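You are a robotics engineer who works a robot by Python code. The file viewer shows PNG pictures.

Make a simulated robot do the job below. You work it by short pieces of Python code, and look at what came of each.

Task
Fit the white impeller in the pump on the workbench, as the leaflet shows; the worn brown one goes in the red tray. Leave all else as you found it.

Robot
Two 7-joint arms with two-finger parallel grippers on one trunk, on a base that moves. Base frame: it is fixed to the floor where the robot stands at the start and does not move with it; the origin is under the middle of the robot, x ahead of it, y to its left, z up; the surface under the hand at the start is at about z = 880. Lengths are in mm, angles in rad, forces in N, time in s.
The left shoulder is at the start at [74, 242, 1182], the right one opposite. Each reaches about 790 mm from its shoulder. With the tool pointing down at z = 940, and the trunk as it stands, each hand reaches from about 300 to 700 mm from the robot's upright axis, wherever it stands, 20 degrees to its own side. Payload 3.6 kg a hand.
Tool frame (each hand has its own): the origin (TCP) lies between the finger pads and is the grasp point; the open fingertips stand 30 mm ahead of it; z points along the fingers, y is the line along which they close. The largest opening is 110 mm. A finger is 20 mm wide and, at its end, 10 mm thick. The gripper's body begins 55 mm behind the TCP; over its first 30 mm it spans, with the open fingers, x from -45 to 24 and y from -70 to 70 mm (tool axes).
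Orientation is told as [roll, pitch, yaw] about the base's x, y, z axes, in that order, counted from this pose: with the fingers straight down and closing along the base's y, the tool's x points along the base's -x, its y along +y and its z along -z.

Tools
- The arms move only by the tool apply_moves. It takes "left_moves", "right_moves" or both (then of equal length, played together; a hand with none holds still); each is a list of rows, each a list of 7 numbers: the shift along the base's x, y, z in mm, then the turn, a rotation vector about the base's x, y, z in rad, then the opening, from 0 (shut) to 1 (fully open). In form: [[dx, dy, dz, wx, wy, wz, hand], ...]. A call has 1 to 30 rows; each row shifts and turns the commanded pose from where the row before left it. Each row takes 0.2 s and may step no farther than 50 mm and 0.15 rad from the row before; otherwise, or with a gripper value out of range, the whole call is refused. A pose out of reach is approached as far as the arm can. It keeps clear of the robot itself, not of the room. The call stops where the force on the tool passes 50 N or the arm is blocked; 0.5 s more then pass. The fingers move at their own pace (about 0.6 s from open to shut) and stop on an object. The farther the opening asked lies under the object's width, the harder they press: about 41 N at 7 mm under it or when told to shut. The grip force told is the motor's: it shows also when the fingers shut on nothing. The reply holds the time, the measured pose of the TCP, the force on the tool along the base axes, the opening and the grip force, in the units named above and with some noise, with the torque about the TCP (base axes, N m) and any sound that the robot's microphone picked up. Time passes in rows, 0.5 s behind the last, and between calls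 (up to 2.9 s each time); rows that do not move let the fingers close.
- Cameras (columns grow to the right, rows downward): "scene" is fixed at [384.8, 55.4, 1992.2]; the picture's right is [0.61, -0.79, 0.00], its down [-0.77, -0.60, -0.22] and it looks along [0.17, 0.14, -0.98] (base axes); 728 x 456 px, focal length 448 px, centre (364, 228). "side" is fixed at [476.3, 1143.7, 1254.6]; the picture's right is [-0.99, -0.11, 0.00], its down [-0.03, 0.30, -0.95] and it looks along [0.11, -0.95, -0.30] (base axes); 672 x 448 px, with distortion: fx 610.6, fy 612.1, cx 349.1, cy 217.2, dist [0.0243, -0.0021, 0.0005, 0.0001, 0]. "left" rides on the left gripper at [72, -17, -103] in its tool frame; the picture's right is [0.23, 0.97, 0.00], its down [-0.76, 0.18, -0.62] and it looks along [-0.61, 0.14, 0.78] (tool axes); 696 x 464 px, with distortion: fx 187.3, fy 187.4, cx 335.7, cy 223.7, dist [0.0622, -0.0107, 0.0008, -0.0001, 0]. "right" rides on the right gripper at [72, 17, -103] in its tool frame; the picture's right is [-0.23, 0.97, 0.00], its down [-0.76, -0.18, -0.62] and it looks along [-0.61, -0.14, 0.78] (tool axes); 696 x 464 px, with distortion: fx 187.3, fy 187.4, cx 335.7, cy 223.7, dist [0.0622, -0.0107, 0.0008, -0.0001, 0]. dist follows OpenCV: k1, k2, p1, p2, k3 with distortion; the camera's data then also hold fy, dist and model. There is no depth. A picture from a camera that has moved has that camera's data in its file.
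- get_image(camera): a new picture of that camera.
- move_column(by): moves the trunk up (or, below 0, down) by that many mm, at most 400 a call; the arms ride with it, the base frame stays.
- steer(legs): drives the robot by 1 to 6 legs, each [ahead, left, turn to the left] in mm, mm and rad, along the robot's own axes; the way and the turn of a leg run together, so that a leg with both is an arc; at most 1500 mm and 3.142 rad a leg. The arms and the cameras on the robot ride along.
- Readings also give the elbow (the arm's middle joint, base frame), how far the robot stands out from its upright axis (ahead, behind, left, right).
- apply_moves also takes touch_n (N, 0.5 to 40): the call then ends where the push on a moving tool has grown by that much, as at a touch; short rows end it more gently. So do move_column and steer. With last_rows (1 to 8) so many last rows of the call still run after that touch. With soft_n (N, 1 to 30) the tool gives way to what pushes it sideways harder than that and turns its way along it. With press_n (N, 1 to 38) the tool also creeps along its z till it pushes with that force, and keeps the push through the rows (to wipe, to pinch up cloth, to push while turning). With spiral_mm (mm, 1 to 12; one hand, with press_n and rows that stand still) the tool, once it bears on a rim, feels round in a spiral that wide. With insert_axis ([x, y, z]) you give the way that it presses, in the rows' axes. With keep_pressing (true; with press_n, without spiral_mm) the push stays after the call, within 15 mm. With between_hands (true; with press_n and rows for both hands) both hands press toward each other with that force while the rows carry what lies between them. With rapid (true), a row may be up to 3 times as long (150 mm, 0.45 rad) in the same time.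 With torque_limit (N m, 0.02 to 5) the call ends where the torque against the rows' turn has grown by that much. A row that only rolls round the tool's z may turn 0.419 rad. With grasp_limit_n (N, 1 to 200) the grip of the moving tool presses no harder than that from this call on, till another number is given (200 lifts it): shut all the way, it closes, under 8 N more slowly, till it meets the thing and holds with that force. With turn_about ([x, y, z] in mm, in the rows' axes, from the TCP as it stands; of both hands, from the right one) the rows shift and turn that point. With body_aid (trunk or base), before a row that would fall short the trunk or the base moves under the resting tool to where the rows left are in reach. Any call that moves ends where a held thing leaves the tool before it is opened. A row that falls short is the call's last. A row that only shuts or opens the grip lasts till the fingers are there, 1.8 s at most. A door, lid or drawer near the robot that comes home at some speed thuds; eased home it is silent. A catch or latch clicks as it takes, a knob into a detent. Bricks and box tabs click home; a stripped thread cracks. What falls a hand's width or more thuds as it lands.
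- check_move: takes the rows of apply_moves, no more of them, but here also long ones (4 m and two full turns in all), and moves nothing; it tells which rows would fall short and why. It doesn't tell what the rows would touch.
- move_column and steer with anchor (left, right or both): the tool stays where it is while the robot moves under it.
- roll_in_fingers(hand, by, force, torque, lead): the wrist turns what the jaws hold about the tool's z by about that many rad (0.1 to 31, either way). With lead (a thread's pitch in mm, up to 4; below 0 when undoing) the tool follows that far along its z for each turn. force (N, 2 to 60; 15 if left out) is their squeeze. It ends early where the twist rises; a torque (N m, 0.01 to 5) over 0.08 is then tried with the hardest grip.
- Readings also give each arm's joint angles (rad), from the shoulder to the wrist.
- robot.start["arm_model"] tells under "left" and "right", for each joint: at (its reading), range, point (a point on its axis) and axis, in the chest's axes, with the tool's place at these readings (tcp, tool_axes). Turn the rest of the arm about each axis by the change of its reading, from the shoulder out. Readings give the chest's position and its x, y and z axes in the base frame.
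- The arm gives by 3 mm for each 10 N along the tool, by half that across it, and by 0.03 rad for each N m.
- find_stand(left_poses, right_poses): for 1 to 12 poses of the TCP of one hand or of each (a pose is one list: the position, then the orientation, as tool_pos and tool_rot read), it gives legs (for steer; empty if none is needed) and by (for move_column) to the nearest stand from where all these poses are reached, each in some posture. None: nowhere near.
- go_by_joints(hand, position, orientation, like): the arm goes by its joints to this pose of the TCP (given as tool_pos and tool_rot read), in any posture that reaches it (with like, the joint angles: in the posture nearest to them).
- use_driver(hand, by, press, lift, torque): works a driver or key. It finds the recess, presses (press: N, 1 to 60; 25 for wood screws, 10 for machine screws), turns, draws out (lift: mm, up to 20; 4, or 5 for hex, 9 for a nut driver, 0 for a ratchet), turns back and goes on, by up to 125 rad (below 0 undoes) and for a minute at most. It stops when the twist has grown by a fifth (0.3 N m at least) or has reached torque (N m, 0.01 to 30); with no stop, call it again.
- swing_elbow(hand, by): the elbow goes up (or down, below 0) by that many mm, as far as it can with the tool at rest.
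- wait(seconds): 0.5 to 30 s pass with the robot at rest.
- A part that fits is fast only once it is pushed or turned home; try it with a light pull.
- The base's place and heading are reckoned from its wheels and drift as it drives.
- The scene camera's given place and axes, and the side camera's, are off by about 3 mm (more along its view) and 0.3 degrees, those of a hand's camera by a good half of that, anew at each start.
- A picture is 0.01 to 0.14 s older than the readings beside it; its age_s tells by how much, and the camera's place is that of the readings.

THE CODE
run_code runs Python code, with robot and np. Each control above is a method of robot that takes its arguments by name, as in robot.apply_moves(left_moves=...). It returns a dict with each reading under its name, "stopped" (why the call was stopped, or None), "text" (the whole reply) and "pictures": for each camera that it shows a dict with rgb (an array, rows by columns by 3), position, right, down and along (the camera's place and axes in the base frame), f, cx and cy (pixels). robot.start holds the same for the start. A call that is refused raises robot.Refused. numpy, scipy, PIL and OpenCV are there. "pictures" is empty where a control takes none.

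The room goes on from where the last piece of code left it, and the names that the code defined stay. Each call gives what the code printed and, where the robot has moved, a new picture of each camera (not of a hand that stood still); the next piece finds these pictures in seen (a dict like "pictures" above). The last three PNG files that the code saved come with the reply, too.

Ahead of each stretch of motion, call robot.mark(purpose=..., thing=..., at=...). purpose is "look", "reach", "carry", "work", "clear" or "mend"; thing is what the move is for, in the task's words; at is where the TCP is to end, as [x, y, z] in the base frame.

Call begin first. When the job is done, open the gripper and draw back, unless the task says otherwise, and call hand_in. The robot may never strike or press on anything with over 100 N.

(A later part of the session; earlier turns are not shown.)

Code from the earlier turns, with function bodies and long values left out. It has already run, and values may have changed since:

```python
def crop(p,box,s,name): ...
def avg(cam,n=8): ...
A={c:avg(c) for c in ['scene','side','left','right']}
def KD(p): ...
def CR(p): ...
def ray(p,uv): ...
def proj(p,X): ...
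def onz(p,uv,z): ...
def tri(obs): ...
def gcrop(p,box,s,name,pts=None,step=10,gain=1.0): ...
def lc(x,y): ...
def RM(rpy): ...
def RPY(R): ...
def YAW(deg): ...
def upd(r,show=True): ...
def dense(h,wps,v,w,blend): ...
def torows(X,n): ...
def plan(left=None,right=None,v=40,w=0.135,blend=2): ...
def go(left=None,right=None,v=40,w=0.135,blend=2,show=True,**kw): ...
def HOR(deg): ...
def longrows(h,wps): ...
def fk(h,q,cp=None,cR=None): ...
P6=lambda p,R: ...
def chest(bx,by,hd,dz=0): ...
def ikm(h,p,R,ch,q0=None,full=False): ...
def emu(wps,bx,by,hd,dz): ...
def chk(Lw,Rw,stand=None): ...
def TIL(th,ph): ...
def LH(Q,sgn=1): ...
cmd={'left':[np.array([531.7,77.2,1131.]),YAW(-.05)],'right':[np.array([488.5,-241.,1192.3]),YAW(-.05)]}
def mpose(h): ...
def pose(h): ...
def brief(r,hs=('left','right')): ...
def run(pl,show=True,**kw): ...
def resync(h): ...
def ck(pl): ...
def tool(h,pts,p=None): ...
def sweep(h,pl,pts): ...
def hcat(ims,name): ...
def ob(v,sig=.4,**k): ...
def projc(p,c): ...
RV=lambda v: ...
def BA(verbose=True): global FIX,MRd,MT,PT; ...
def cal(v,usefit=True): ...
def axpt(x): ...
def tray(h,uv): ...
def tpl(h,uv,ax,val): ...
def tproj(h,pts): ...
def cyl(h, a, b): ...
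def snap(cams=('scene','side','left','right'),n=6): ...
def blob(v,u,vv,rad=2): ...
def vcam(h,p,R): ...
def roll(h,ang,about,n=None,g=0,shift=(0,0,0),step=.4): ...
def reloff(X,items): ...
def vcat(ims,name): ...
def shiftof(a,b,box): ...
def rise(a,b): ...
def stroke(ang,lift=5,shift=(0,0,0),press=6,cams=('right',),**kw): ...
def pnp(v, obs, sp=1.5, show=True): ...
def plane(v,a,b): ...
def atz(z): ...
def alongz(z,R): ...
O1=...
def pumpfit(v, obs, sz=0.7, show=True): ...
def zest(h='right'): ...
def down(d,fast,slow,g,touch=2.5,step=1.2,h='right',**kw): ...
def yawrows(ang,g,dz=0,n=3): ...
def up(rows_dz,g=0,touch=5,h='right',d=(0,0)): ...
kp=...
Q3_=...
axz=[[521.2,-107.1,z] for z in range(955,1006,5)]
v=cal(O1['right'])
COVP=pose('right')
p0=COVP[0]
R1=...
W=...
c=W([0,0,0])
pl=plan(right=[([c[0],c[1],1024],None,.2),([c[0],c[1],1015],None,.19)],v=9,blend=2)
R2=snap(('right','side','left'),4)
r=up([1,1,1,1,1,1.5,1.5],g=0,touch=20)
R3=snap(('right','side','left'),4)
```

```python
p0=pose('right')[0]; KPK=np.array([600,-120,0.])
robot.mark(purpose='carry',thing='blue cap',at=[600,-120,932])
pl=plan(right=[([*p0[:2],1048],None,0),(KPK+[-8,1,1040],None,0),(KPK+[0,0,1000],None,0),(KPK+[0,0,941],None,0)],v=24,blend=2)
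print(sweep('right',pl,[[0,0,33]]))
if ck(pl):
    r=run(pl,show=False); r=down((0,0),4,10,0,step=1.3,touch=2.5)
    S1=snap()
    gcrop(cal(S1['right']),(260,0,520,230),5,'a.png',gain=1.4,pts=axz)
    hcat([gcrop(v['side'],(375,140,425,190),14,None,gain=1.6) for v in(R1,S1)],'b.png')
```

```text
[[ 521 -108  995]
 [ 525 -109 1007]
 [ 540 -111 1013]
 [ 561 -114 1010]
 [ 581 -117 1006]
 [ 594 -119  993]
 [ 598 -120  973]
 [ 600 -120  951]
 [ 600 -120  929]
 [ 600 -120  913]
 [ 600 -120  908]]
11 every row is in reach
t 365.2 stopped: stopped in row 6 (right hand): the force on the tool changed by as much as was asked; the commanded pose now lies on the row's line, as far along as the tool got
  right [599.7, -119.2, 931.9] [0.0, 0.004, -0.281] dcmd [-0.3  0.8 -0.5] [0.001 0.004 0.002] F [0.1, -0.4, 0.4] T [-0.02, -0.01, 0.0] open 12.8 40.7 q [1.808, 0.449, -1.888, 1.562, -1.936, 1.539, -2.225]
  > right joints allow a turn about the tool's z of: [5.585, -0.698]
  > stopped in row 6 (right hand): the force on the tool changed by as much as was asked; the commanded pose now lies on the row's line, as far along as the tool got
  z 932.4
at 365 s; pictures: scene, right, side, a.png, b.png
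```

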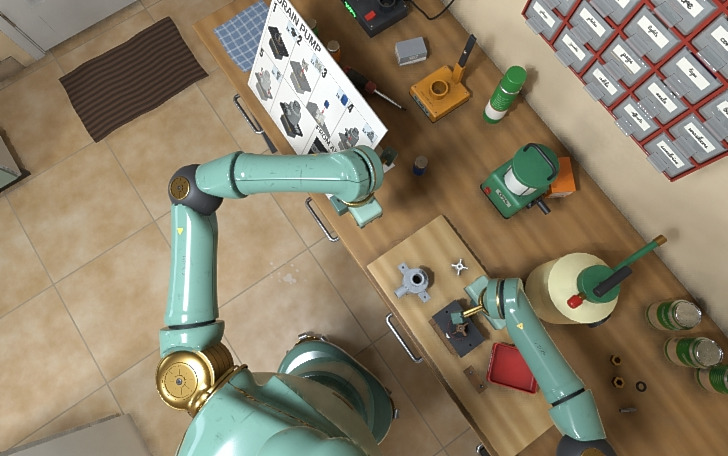

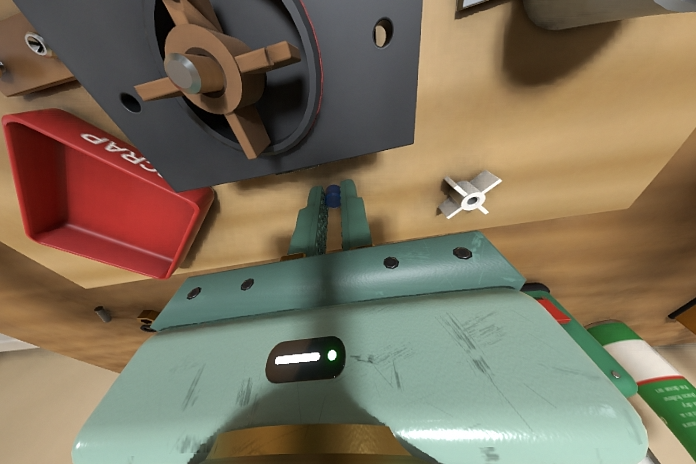

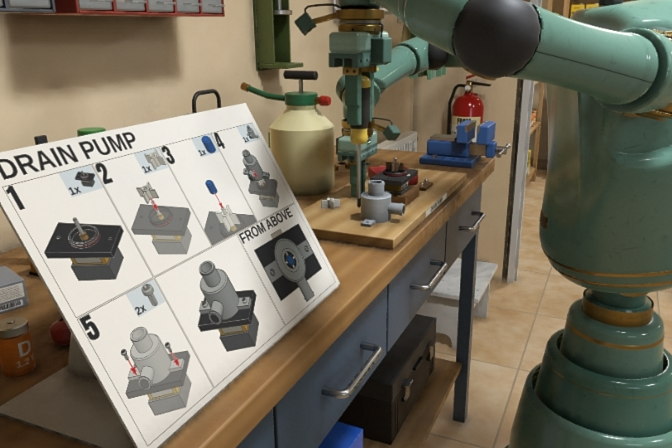

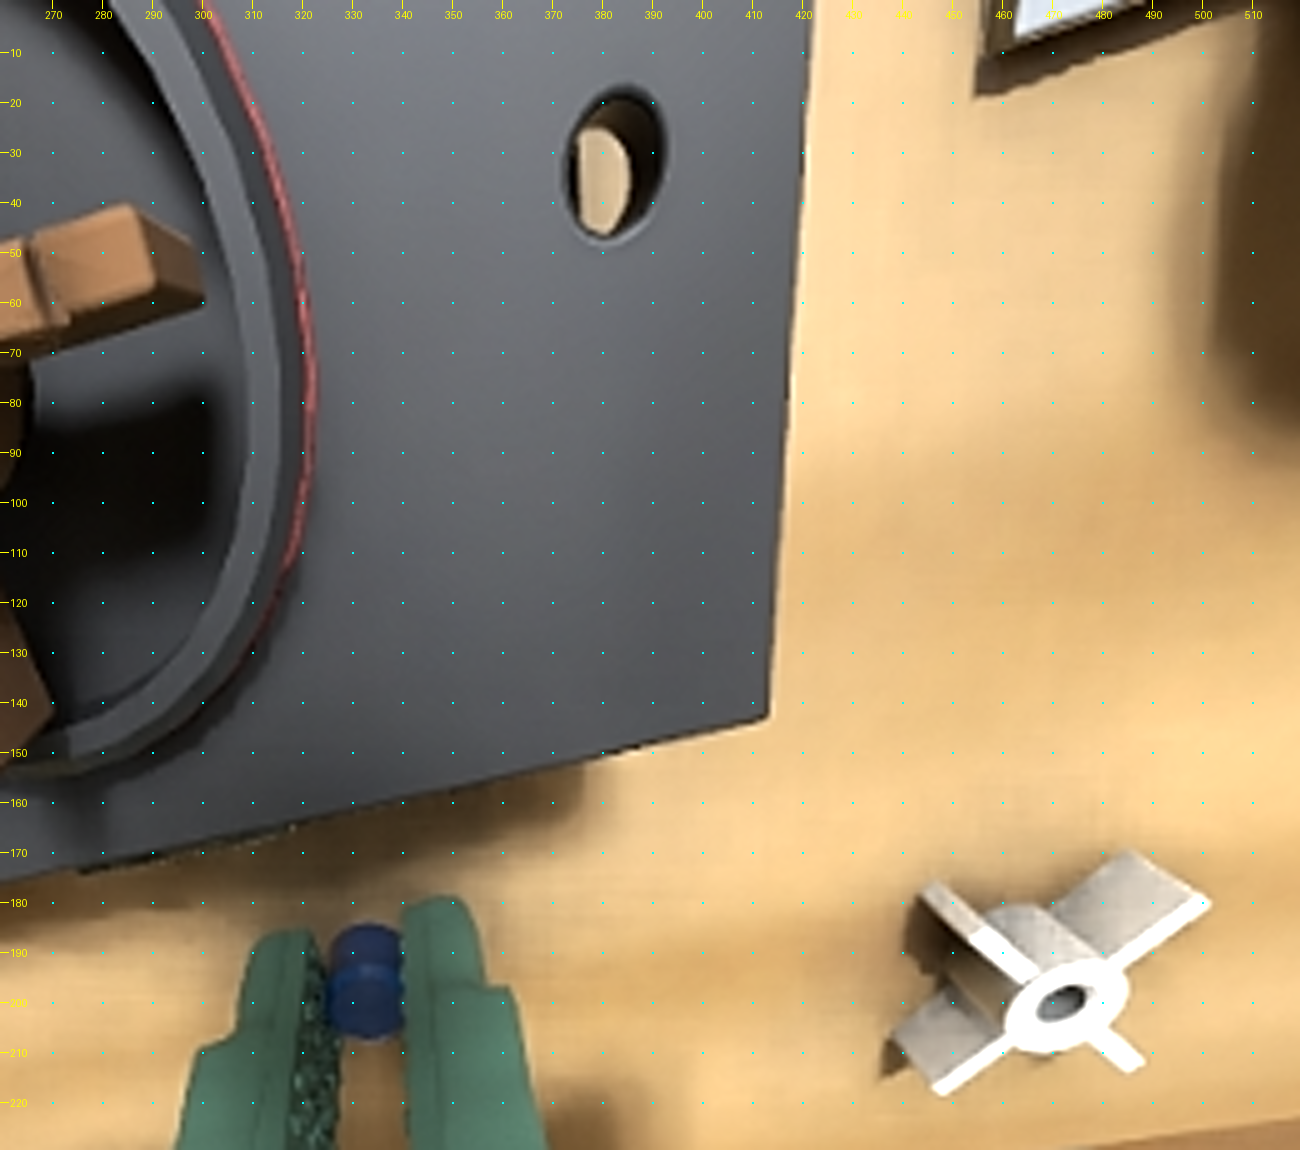

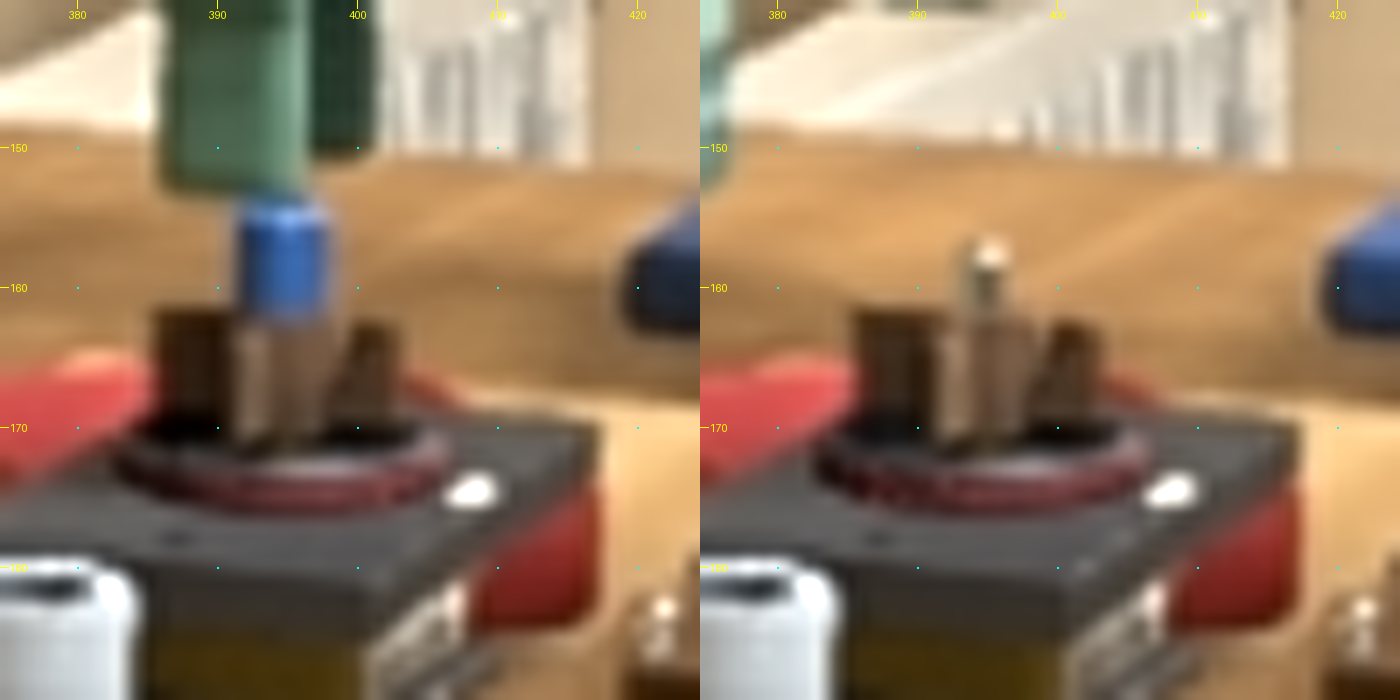

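```python
v=cal(S1['right']); gcrop(v,(125,0,310,165),6,'a.png',gain=1.4)
a_,b_=onz(v,(138,92),981),onz(v,(288,48.5),981); az=np.degrees(np.arctan2(*(b_-a_)[[1,0]])); print(a_,b_,az)
CAPP=pose('right'); p0=CAPP[0]
robot.mark(purpose='clear',thing='blue cap',at=list(map(float,p0+[0,0,40])))
r=run({'right_moves':[[0,0,0,0,0,0,.2],[0,0,0,0,0,0,.22]]},show=False)
YB=az-45-90
pl=plan(right=[([*p0[:2],975],None,.24),([590,-118,1030],YAW(-28),.33),([521.4,-107.6,1042],YAW(YB),.33),([521.4,-107.6,1024],None,.33)],v=26,w=.14,blend=2)
print(sweep('right',pl,[[0,26,30],[0,-26,30]]))
if ck(pl):
    robot.mark(purpose='reach',thing='worn brown impeller',at=[521.4,-107.6,997])
    r=run(pl,show=False); brief(r,['right']); S2=snap()
    gcrop(cal(S2['right']),(265,110,400,225),10,'b.png',gain=1.4,pts=axz,step=5)
```

```text
[ 517.33052227 -122.47574415  981.        ] [527.64761557 -88.08465049 981.        ] 73.30111464149067
[[ 607  -95  909  593 -145  909]
 [ 607  -95  928  593 -145  928]
 [ 606  -95  953  590 -144  953]
 [ 604  -95  977  584 -143  977]
 [ 599  -95  995  574 -140  995]
 [ 589  -94 1003  558 -136 1003]
 [ 576  -94 1006  539 -132 1006]
 [ 562  -95 1008  521 -127 1008]
 [ 550  -95 1008  506 -122 1008]
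 [ 545  -95 1000  499 -120 1000]
 [ 544  -95  994  499 -120  994]]
11 every row is in reach
t 368.7 stopped: None
  right [520.4, -108.2, 1024.8] [0.001, 0.0, -1.076] dcmd [-1.  -0.6  0.8] [ 0.    -0.001  0.001] F [-0.2, 0.2, 0.5] T [-0.01, -0.01, 0.01] open 34.8 0.1 q [1.96, 0.548, -1.752, 1.918, -1.936, 1.745, -1.265]
  > right joints allow a turn about the tool's z of: [4.712, -1.745]
at 369 s; pictures: scene, right, side, a.png, b.png
```

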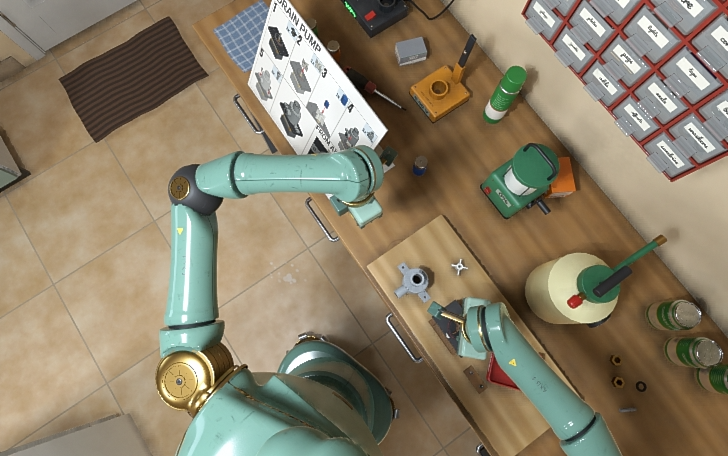

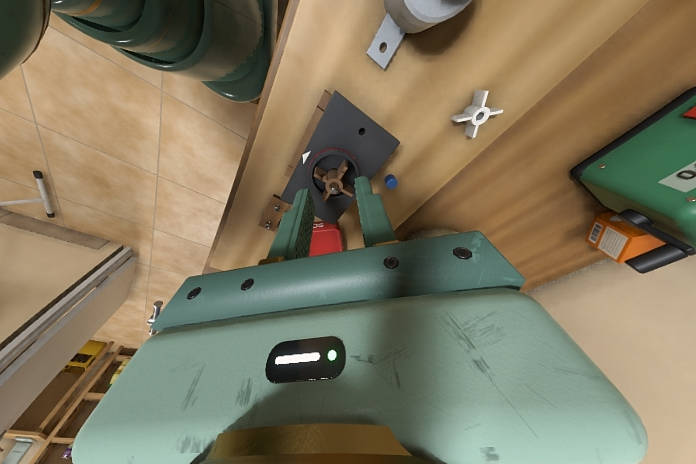

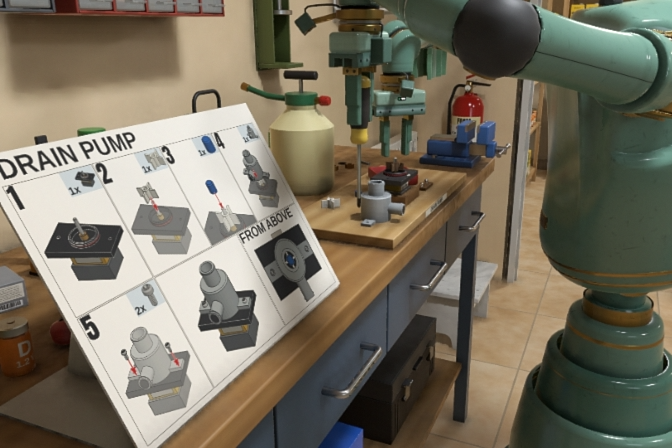

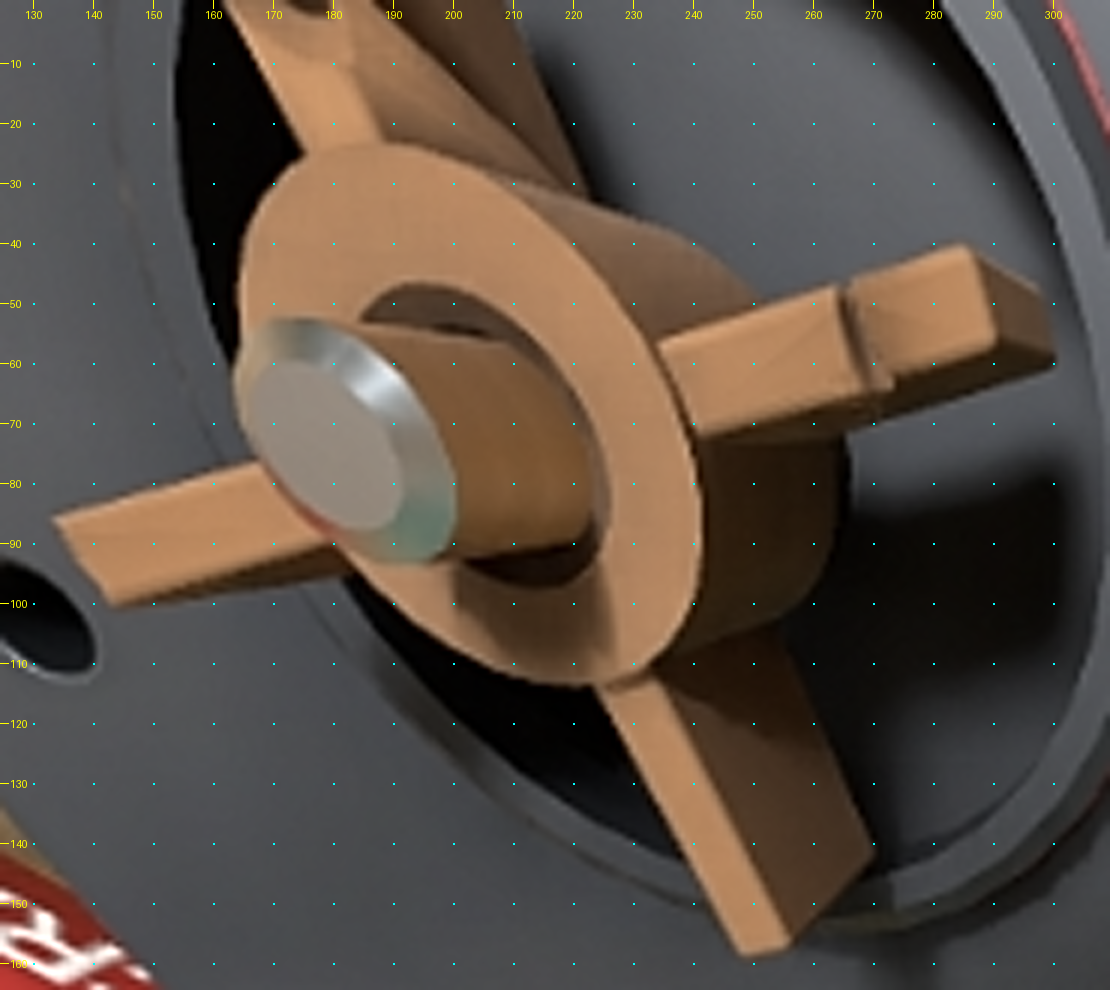

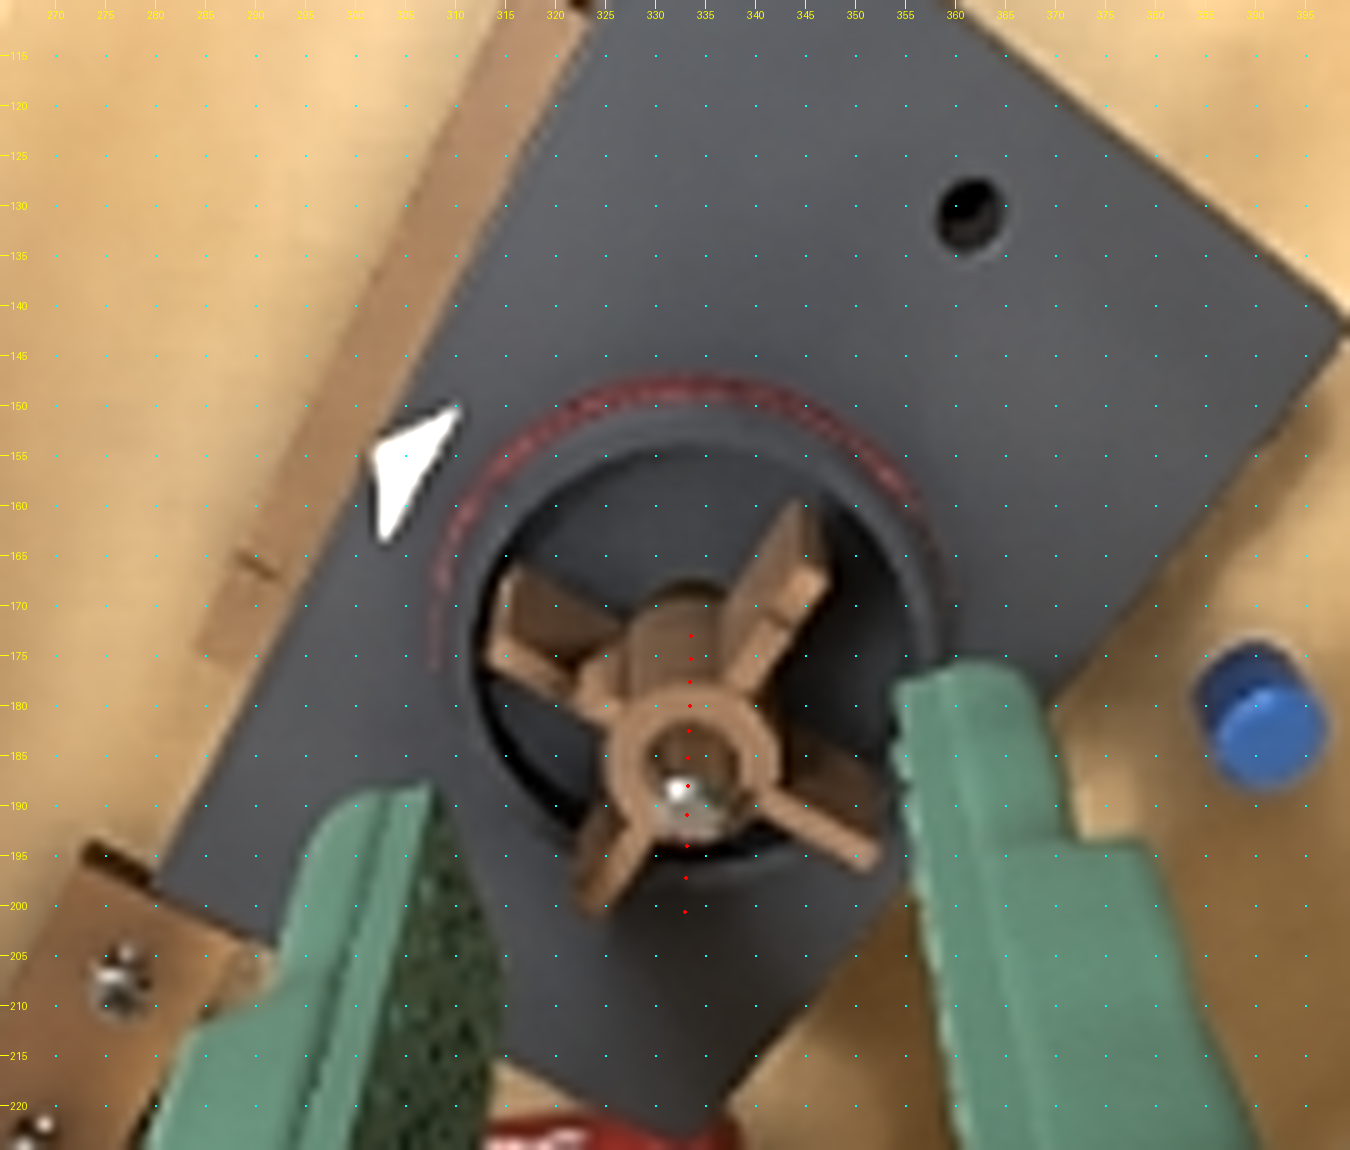

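```python
p0=pose('right')[0]
pl=plan(right=[([*p0[:2],997],None,.30)],v=10,blend=2); pl['right_moves']+=[[0]*7]*2
r=run(pl,show=False,grasp_limit_n=20); brief(r,['right']); S3=snap(('right','side','left'),4); IMP=pose('right')
robot.mark(purpose='work',thing='worn brown impeller',at=[float(p0[0]),float(p0[1]),1035])
r=up([1,1.5,2.5,4,5,5,5,5,5,5],g=0,touch=12); S4=snap(('right','side','left'),4)
hcat([gcrop(v['right'],(295,150,375,225),10,None,gain=1.6) for v in(S3,S4)],'a.png')
```

```text
t 371.0 stopped: None
  right [521.8, -107.3, 998.9] [0.0, 0.001, -1.076] dcmd [0.4 0.3 1.9] [0.001 0.    0.001] F [0.7, -0.9, 1.6] T [-0.03, 0.02, 0.0] open 22.7 19.4 q [1.908, 0.545, -1.775, 1.918, -1.972, 1.7, -1.234]
  > left_mean force: [0.16, 0.11, -0.75]
  > right_mean force: [0.48, -0.54, 0.03]
  > right joints allow a turn about the tool's z of: [4.712, -1.745]
t 373.4 stopped: None
  right [520.6, -108.4, 1034.7] [0.0, 0.001, -1.076] dcmd [-0.8 -0.8 -1.3] [0.001 0.    0.001] F [-0.1, 0.2, -1.0] T [0.01, 0.0, 0.02] open 22.7 18.7 q [1.981, 0.546, -1.744, 1.913, -1.918, 1.763, -1.274]
  > right joints allow a turn about the tool's z of: [4.712, -1.745]
  z 1036.0
at 373 s; pictures: scene, right, side, a.png
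```

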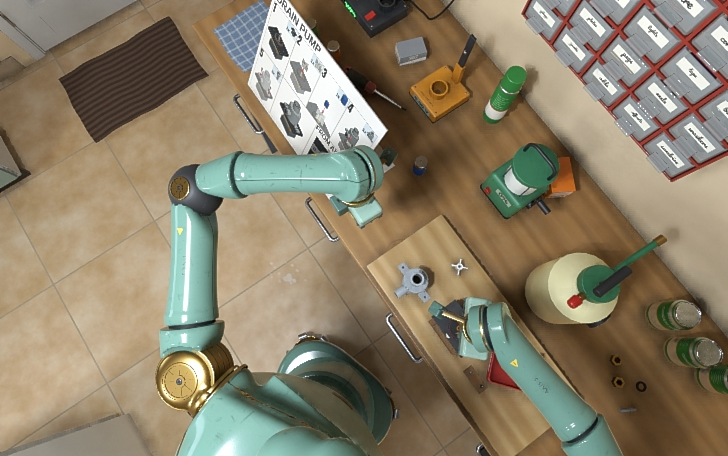

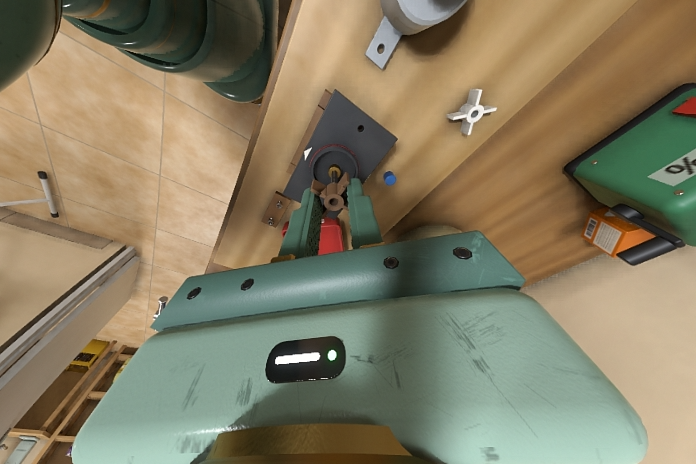

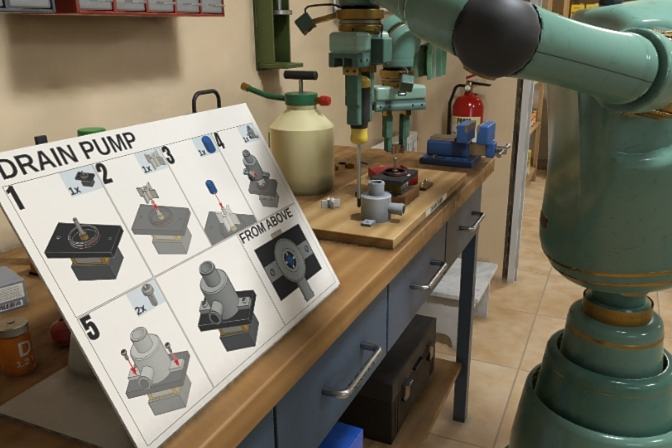

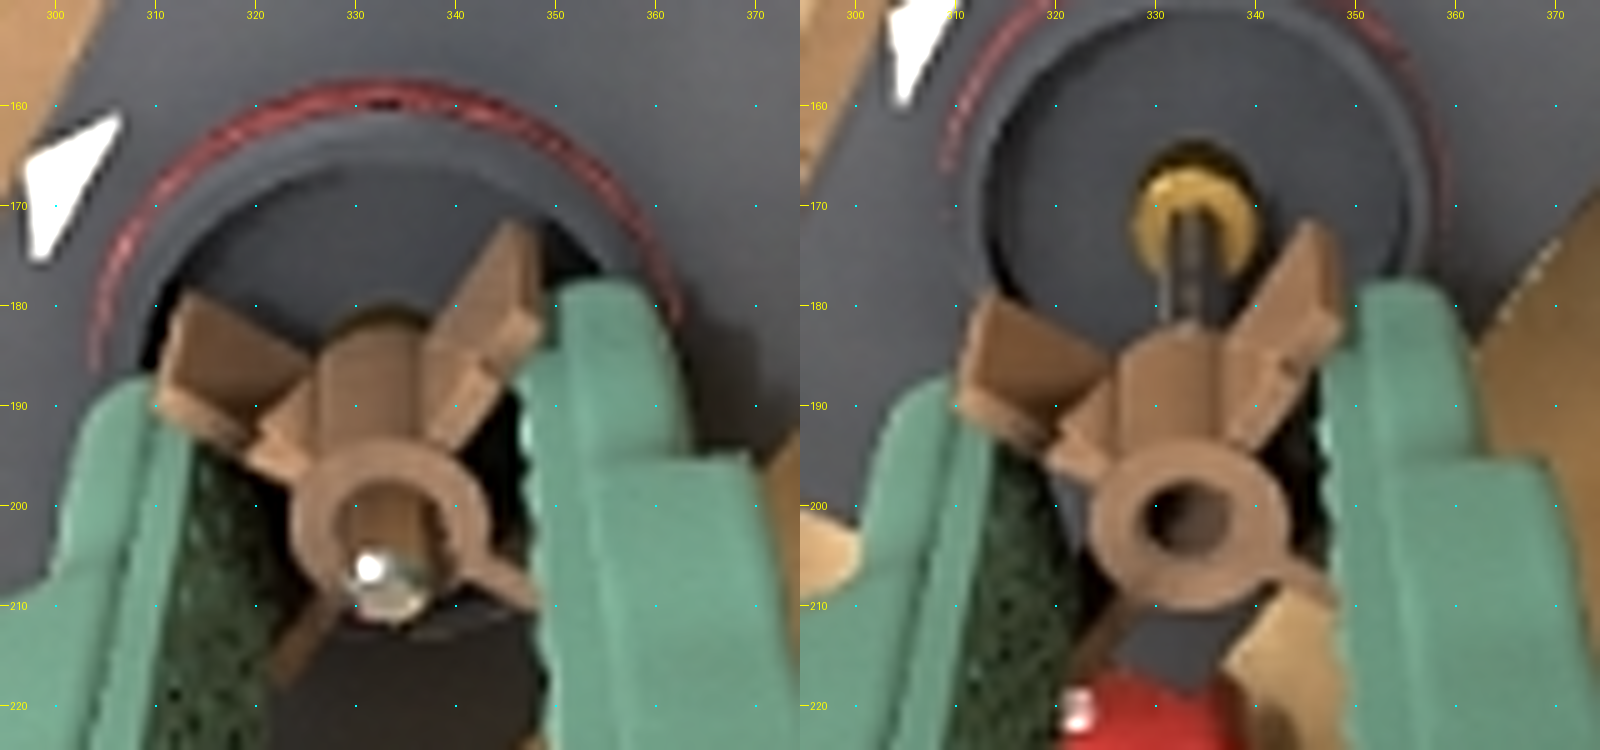

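```python
TC=np.mean([onz(cal(A['scene']),uv,925) for uv in [(494,342),(542,354),(535,393),(486,379)]],0); print(TC)
p0=pose('right')[0]
robot.mark(purpose='carry',thing='worn brown impeller',at=[float(TC[0]),float(TC[1]),936])
pl=plan(right=[(p0+[0,-20,6],None,0),([TC[0],TC[1]+20,1015],None,0),([*TC[:2],980],None,0),([*TC[:2],946],None,0)],v=30,blend=2)
if ck(pl):
    r=run(pl,show=False); r=down((0,0),4,12,0,step=1.5,touch=2.5)
    if r['stopped'] and cmd['right'][0][2]<941:
        robot.mark(purpose='clear',thing='worn brown impeller',at=[float(TC[0]),float(TC[1]),990])
        r=run({'right_moves':[[0,0,0,0,0,0,.32],[0,0,0,0,0,0,.33]]},show=False)
        WI=PT['imp'].copy()
        pl=plan(right=[([*TC[:2],1000],None,.33),([600,-170,1025],YAW(-45),.33),([*WI[:2],1005],YAW(-18.7),.33),([*WI[:2],960],None,.33)],v=35,w=.14,blend=2)
        print(sweep('right',pl,[[0,26,30],[0,-26,30],[73,19,-103]]))
        if ck(pl):
            robot.mark(purpose='reach',thing='white impeller',at=[float(WI[0]),float(WI[1]),933])
            r=run(pl,show=False); brief(r,['right']); T1=snap()
            gcrop(cal(T1['right']),(295,150,375,225),12,'a.png',gain=1.1,pts=[WI],step=5)
```

```text
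[ 532.22440462 -263.91002439  925.        ]
10 every row is in reach
t 377.3 stopped: stopped in row 5 (right hand): the force on the tool changed by as much as was asked; the commanded pose now lies on the row's line, as far along as the tool got
  right [532.6, -264.5, 940.2] [0.0, 0.001, -1.076] dcmd [ 0.4 -0.6  0.1] [0.001 0.    0.001] F [0.7, 0.2, 1.0] T [0.0, -0.02, 0.01] open 22.7 18.3 q [1.854, 0.958, -1.913, 1.958, -2.054, 1.58, -1.543]
  > right joints allow a turn about the tool's z of: [5.061, -1.571]
  > stopped in row 5 (right hand): the force on the tool changed by as much as was asked; the commanded pose now lies on the row's line, as far along as the tool got
  z 940.1
[[ 555 -252  919  509 -276  919  514 -191 1052]
 [ 555 -251  943  510 -276  943  514 -190 1076]
 [ 562 -241  967  517 -267  967  519 -182 1100]
 [ 577 -218  978  534 -247  978  530 -161 1111]
 [ 595 -189  986  554 -222  986  544 -136 1119]
 [ 612 -160  991  574 -196  991  556 -112 1124]
 [ 624 -129  992  590 -168  992  564  -86 1125]
 [ 633  -95  987  603 -138  987  569  -59 1120]
 [ 641  -62  983  616 -108  983  573  -33 1116]
 [ 649  -30  977  628  -78  977  579   -8 1110]
 [ 653  -12  960  636  -61  960  582    6 1093]
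 [ 654   -8  939  638  -57  939  583    9 1072]
 [ 654   -8  930  638  -57  930  583    9 1063]]
13 every row is in reach
t 381.2 stopped: None
  right [646.2, -34.1, 958.1] [-0.003, 0.004, -0.324] dcmd [ 0.3 -1.6 -1.9] [-0.002  0.005  0.002] F [0.6, -0.2, -0.3] T [0.0, -0.01, 0.02] open 35.5 0.1 q [1.81, 0.124, -1.855, 1.136, -1.855, 1.632, -2.33]
  > right joints allow a turn about the tool's z of: [5.585, -0.698]
at 381 s; pictures: scene, right, side, a.png
```

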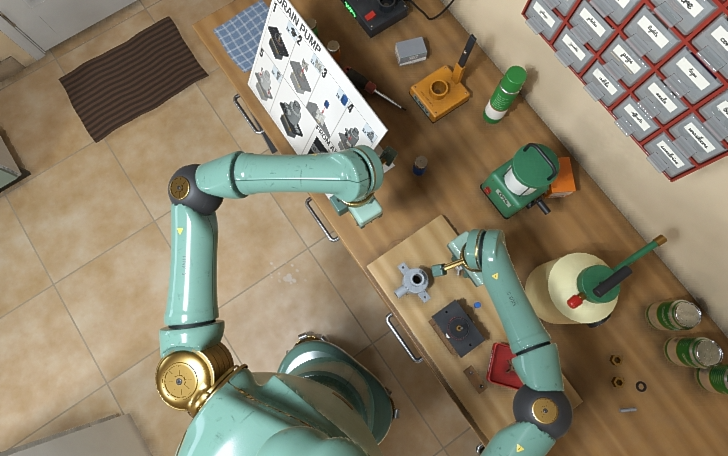

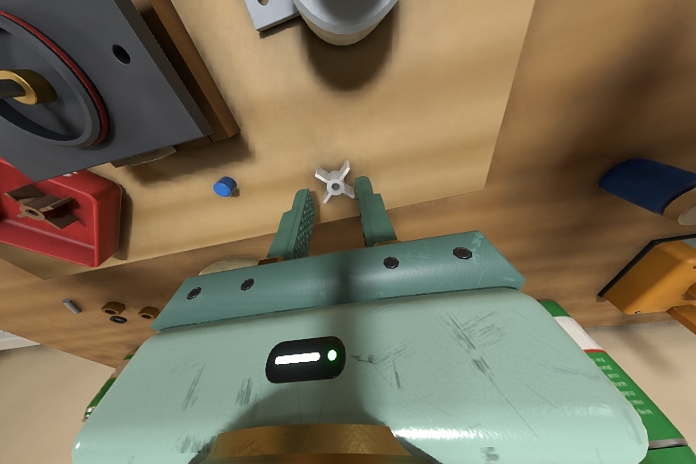

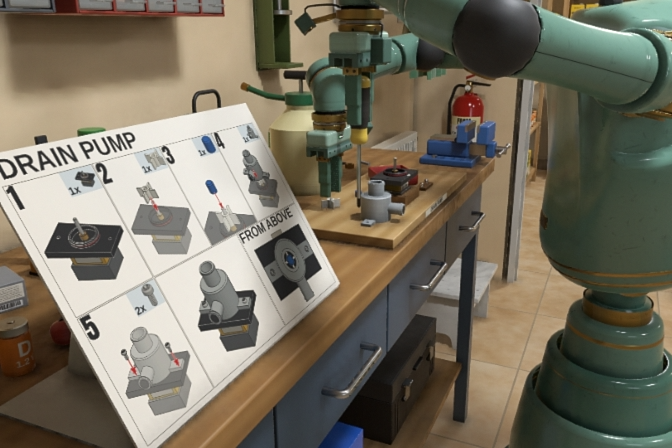

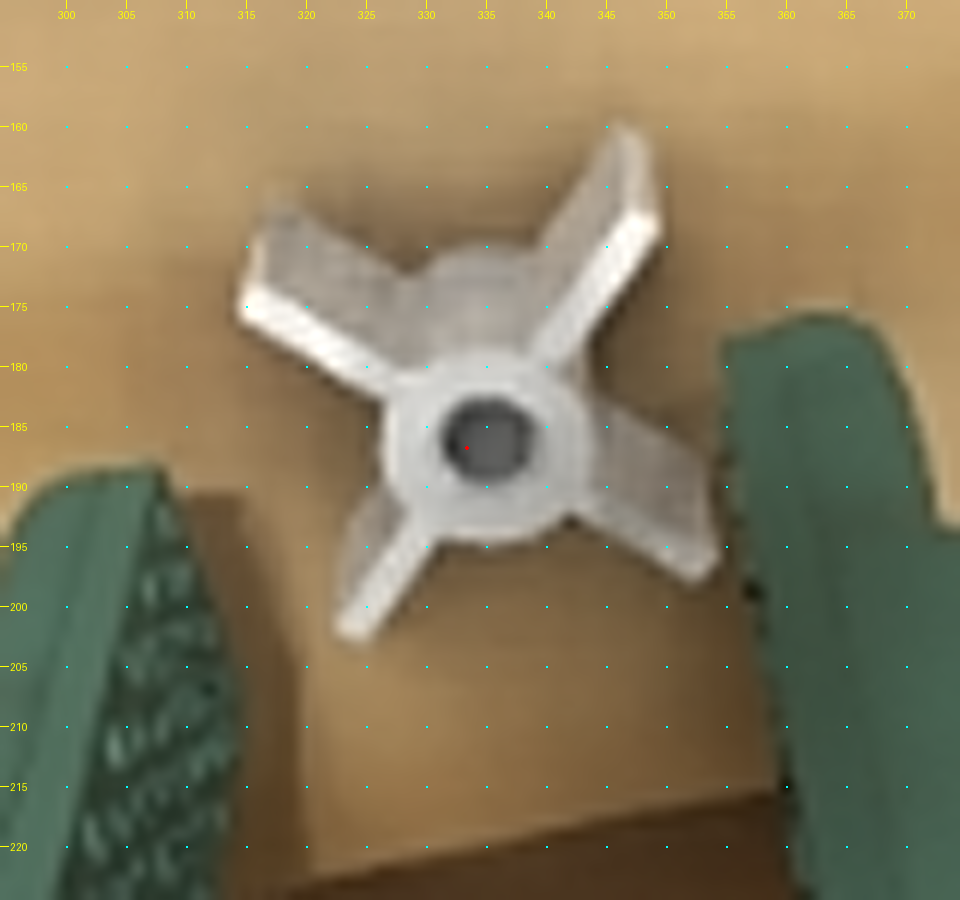

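```python
p0,Rr=pose('right'); h=tpl('right',(335.2,186.4),2,42); print(h); p1=p0+Rr@[h[0],h[1]-.2,0]
pl=plan(right=[([*p1[:2],950],None,.32),([*p1[:2],934.5],None,.30)],v=10,blend=2); pl['right_moves']+=[[0]*7]*2
r=run(pl,show=False,grasp_limit_n=20); brief(r,['right'])
if 20<r['right_opening']<25:
    q=IMP[0].copy()
    robot.mark(purpose='carry',thing='white impeller',at=list(map(float,q)))
    pl=plan(right=[([*p1[:2],975],None,0),([620,-50,1035],YAW(-30),0),([*q[:2],1052],IMP[1],0),([*q[:2],1033],None,0)],v=28,w=.14,blend=2)
    print(sweep('right',pl,[[0,0,36],[73,19,-103]]))
    if ck(pl):
        r=run(pl,show=False); brief(r,['right']); T2=snap()
        hcat([gcrop(v['right'],(295,140,375,220),11,None,gain=1.3,step=5) for v in(S4,T2)],'a.png')
        hcat([gcrop(v['side'],(380,140,410,180),16,None,gain=1.5) for v in(S4,T2)],'b.png')
```

```text
[ 0.2  1.6 42. ]
t 383.5 stopped: None
  right [644.9, -31.1, 932.6] [0.004, 0.004, -0.325] dcmd [-1.2  0.  -1.9] [0.005 0.003 0.001] F [0.2, 0.9, 1.1] T [-0.01, -0.01, -0.03] open 22.6 18.0 q [1.763, 0.117, -1.862, 1.126, -1.871, 1.583, -2.304]
  > left_mean force: [-0.15, 0.27, -0.87]
  > right_mean force: [0.15, -0.13, -0.12]
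  > right joints allow a turn about the tool's z of: [5.585, -0.698]
[[ 646  -31  905  583   10 1044]
 [ 645  -32  925  583   10 1064]
 [ 640  -35  951  579    9 1090]
 [ 630  -42  975  573    6 1114]
 [ 617  -51  994  564    2 1133]
 [ 597  -63 1003  551   -4 1142]
 [ 574  -77 1007  536  -12 1146]
 [ 551  -90 1011  521  -21 1150]
 [ 531 -102 1011  509  -30 1150]
 [ 522 -107 1003  504  -34 1142]
 [ 521 -108  997  504  -34 1136]]
11 every row is in reach
t 386.1 stopped: None
  right [519.7, -108.7, 1032.4] [-0.002, 0.001, -1.072] dcmd [-1.7 -1.1 -0.6] [-0.     0.002  0.005] F [0.3, -0.3, -0.3] T [0.01, 0.0, 0.04] open 22.6 16.8 q [1.986, 0.545, -1.759, 1.913, -1.908, 1.749, -1.278]
  > right joints allow a turn about the tool's z of: [4.712, -1.745]
at 386 s; pictures: scene, right, side, a.png, b.png
```

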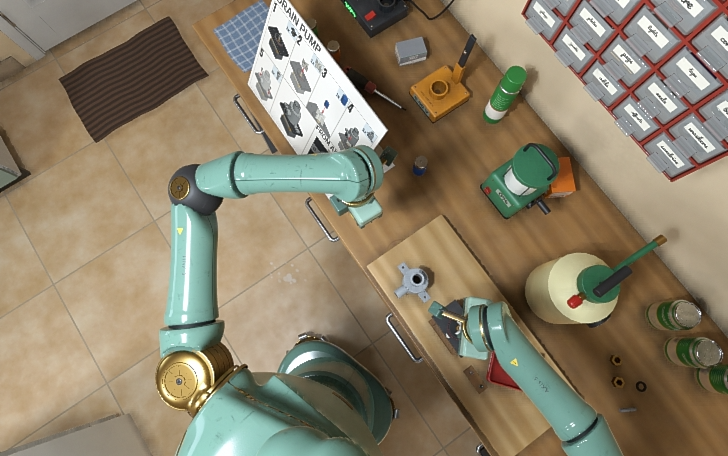

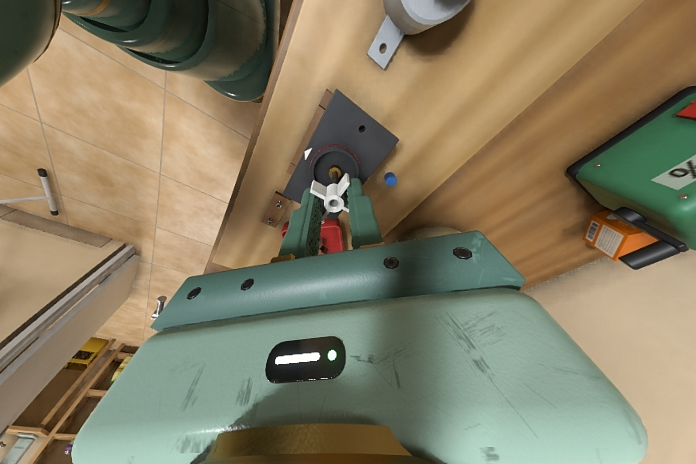

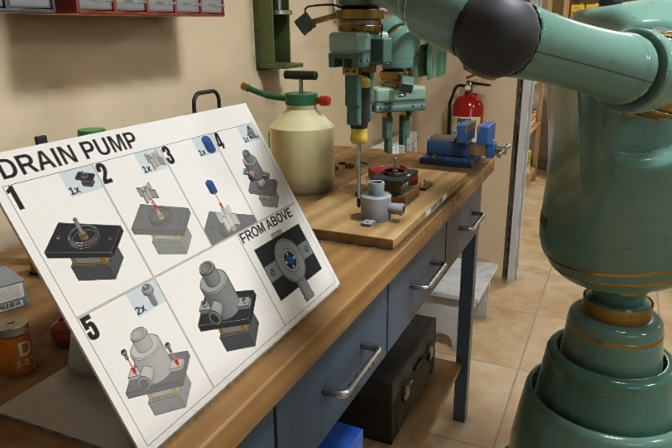

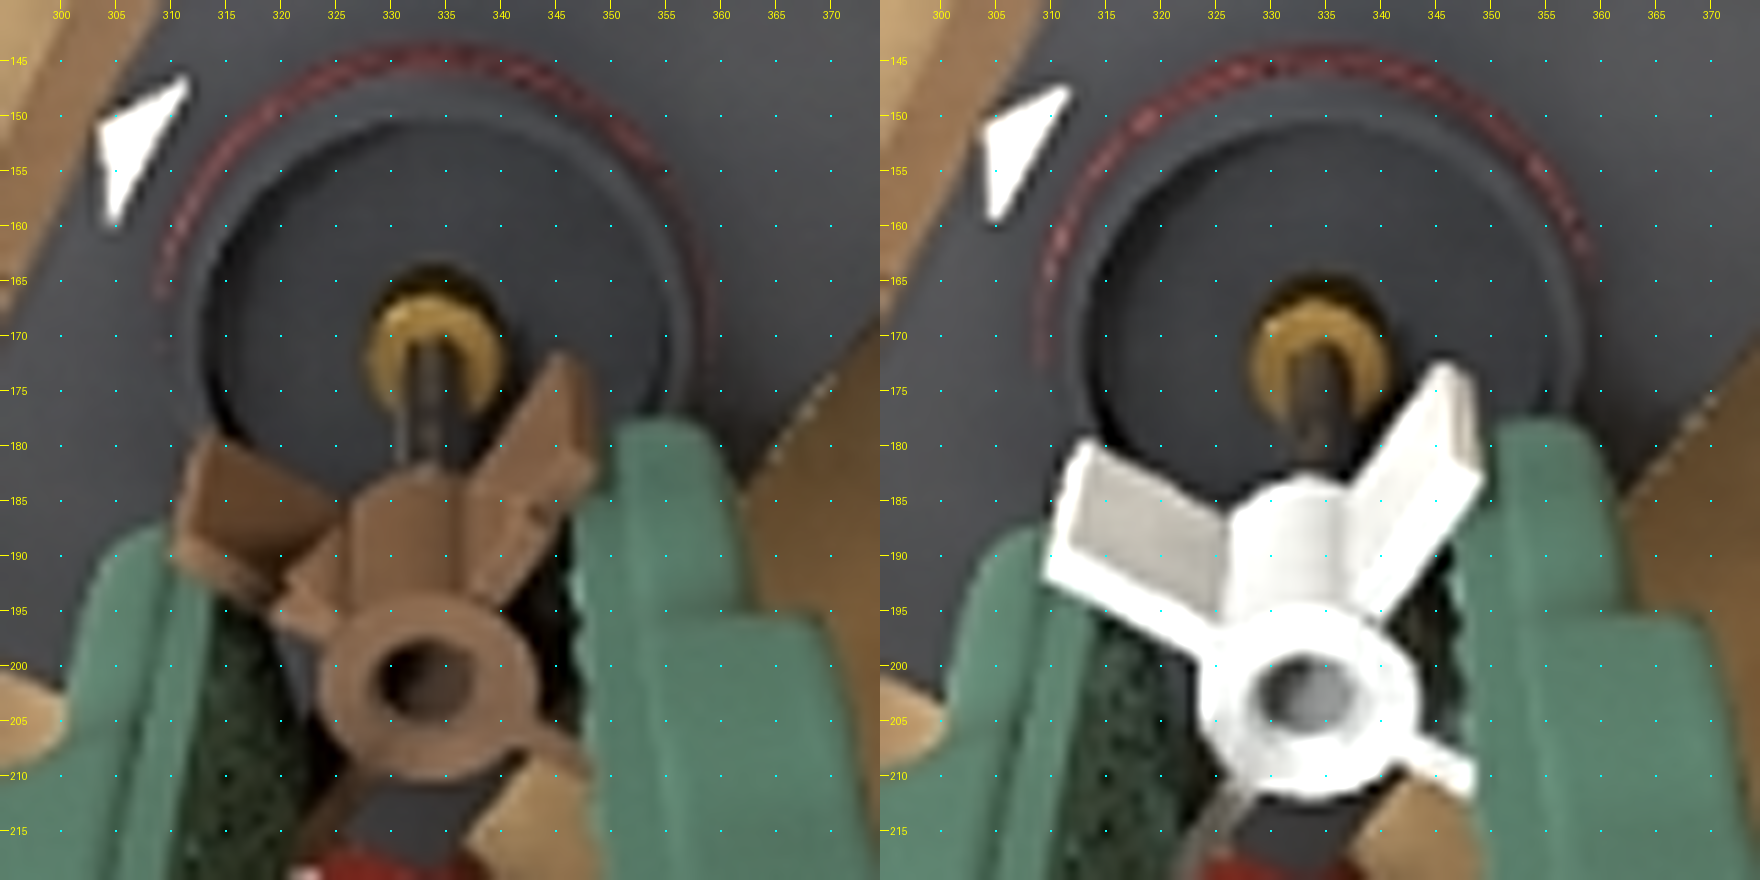

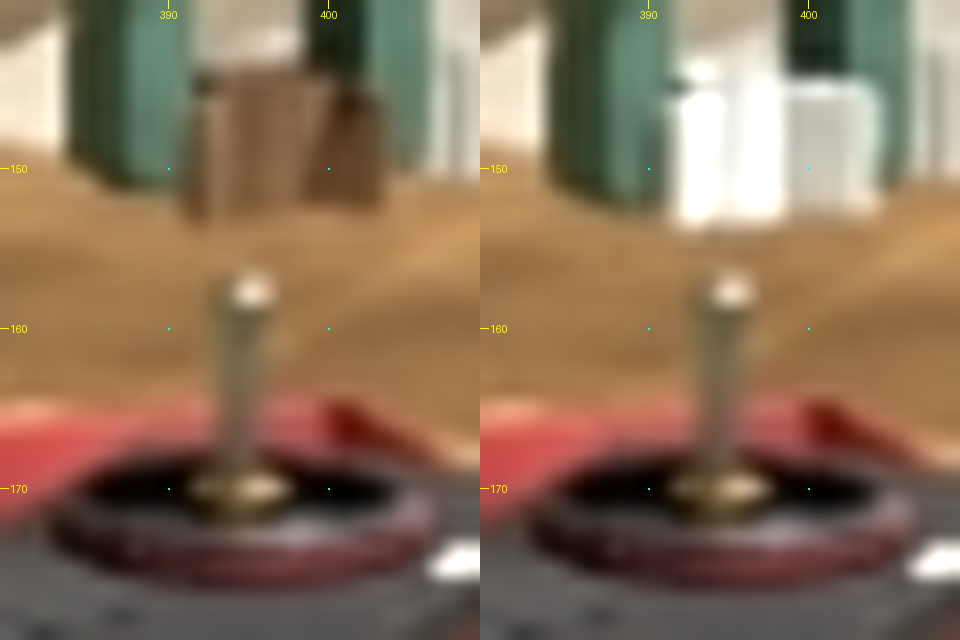

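```python
p0,Rr=pose('right'); h=tpl('right',(334.4,172.4),2,68.5); e=tpl('right',(333.3,203.2),2,15); print(h,e)
d=Rr@np.r_[(h-e)[:2]*[.6,.9],0]; print(d)
r=down(d,4,38,0,step=3,touch=4); T3=snap(('right','side','left'))
hcat([gcrop(v['right'],(295,150,375,225),10,None,gain=1.2) for v in(S3,T3)],'a.png')
```

```text
[ 1.3  1.  68.5] [ 0.8  0.4 15. ]
[3.33221189e-01 5.20157322e-01 2.70460914e-16]
t 389.4 stopped: stopped in row 14 (right hand): the force on the tool changed by as much as was asked; the commanded pose now lies on the row's line, as far along as the tool got
  right [521.5, -107.0, 997.1] [-0.004, 0.002, -1.07] dcmd [-0.2  0.1  0.3] [-0.     0.004  0.007] F [-0.3, 0.6, 1.9] T [0.03, -0.01, 0.0] open 22.5 17.2 q [1.902, 0.545, -1.775, 1.918, -1.976, 1.7, -1.243]
  > right joints allow a turn about the tool's z of: [4.712, -1.745]
  > stopped in row 14 (right hand): the force on the tool changed by as much as was asked; the commanded pose now lies on the row's line, as far along as the tool got
  z 996.8
at 389 s; pictures: scene, right, side, a.png
```

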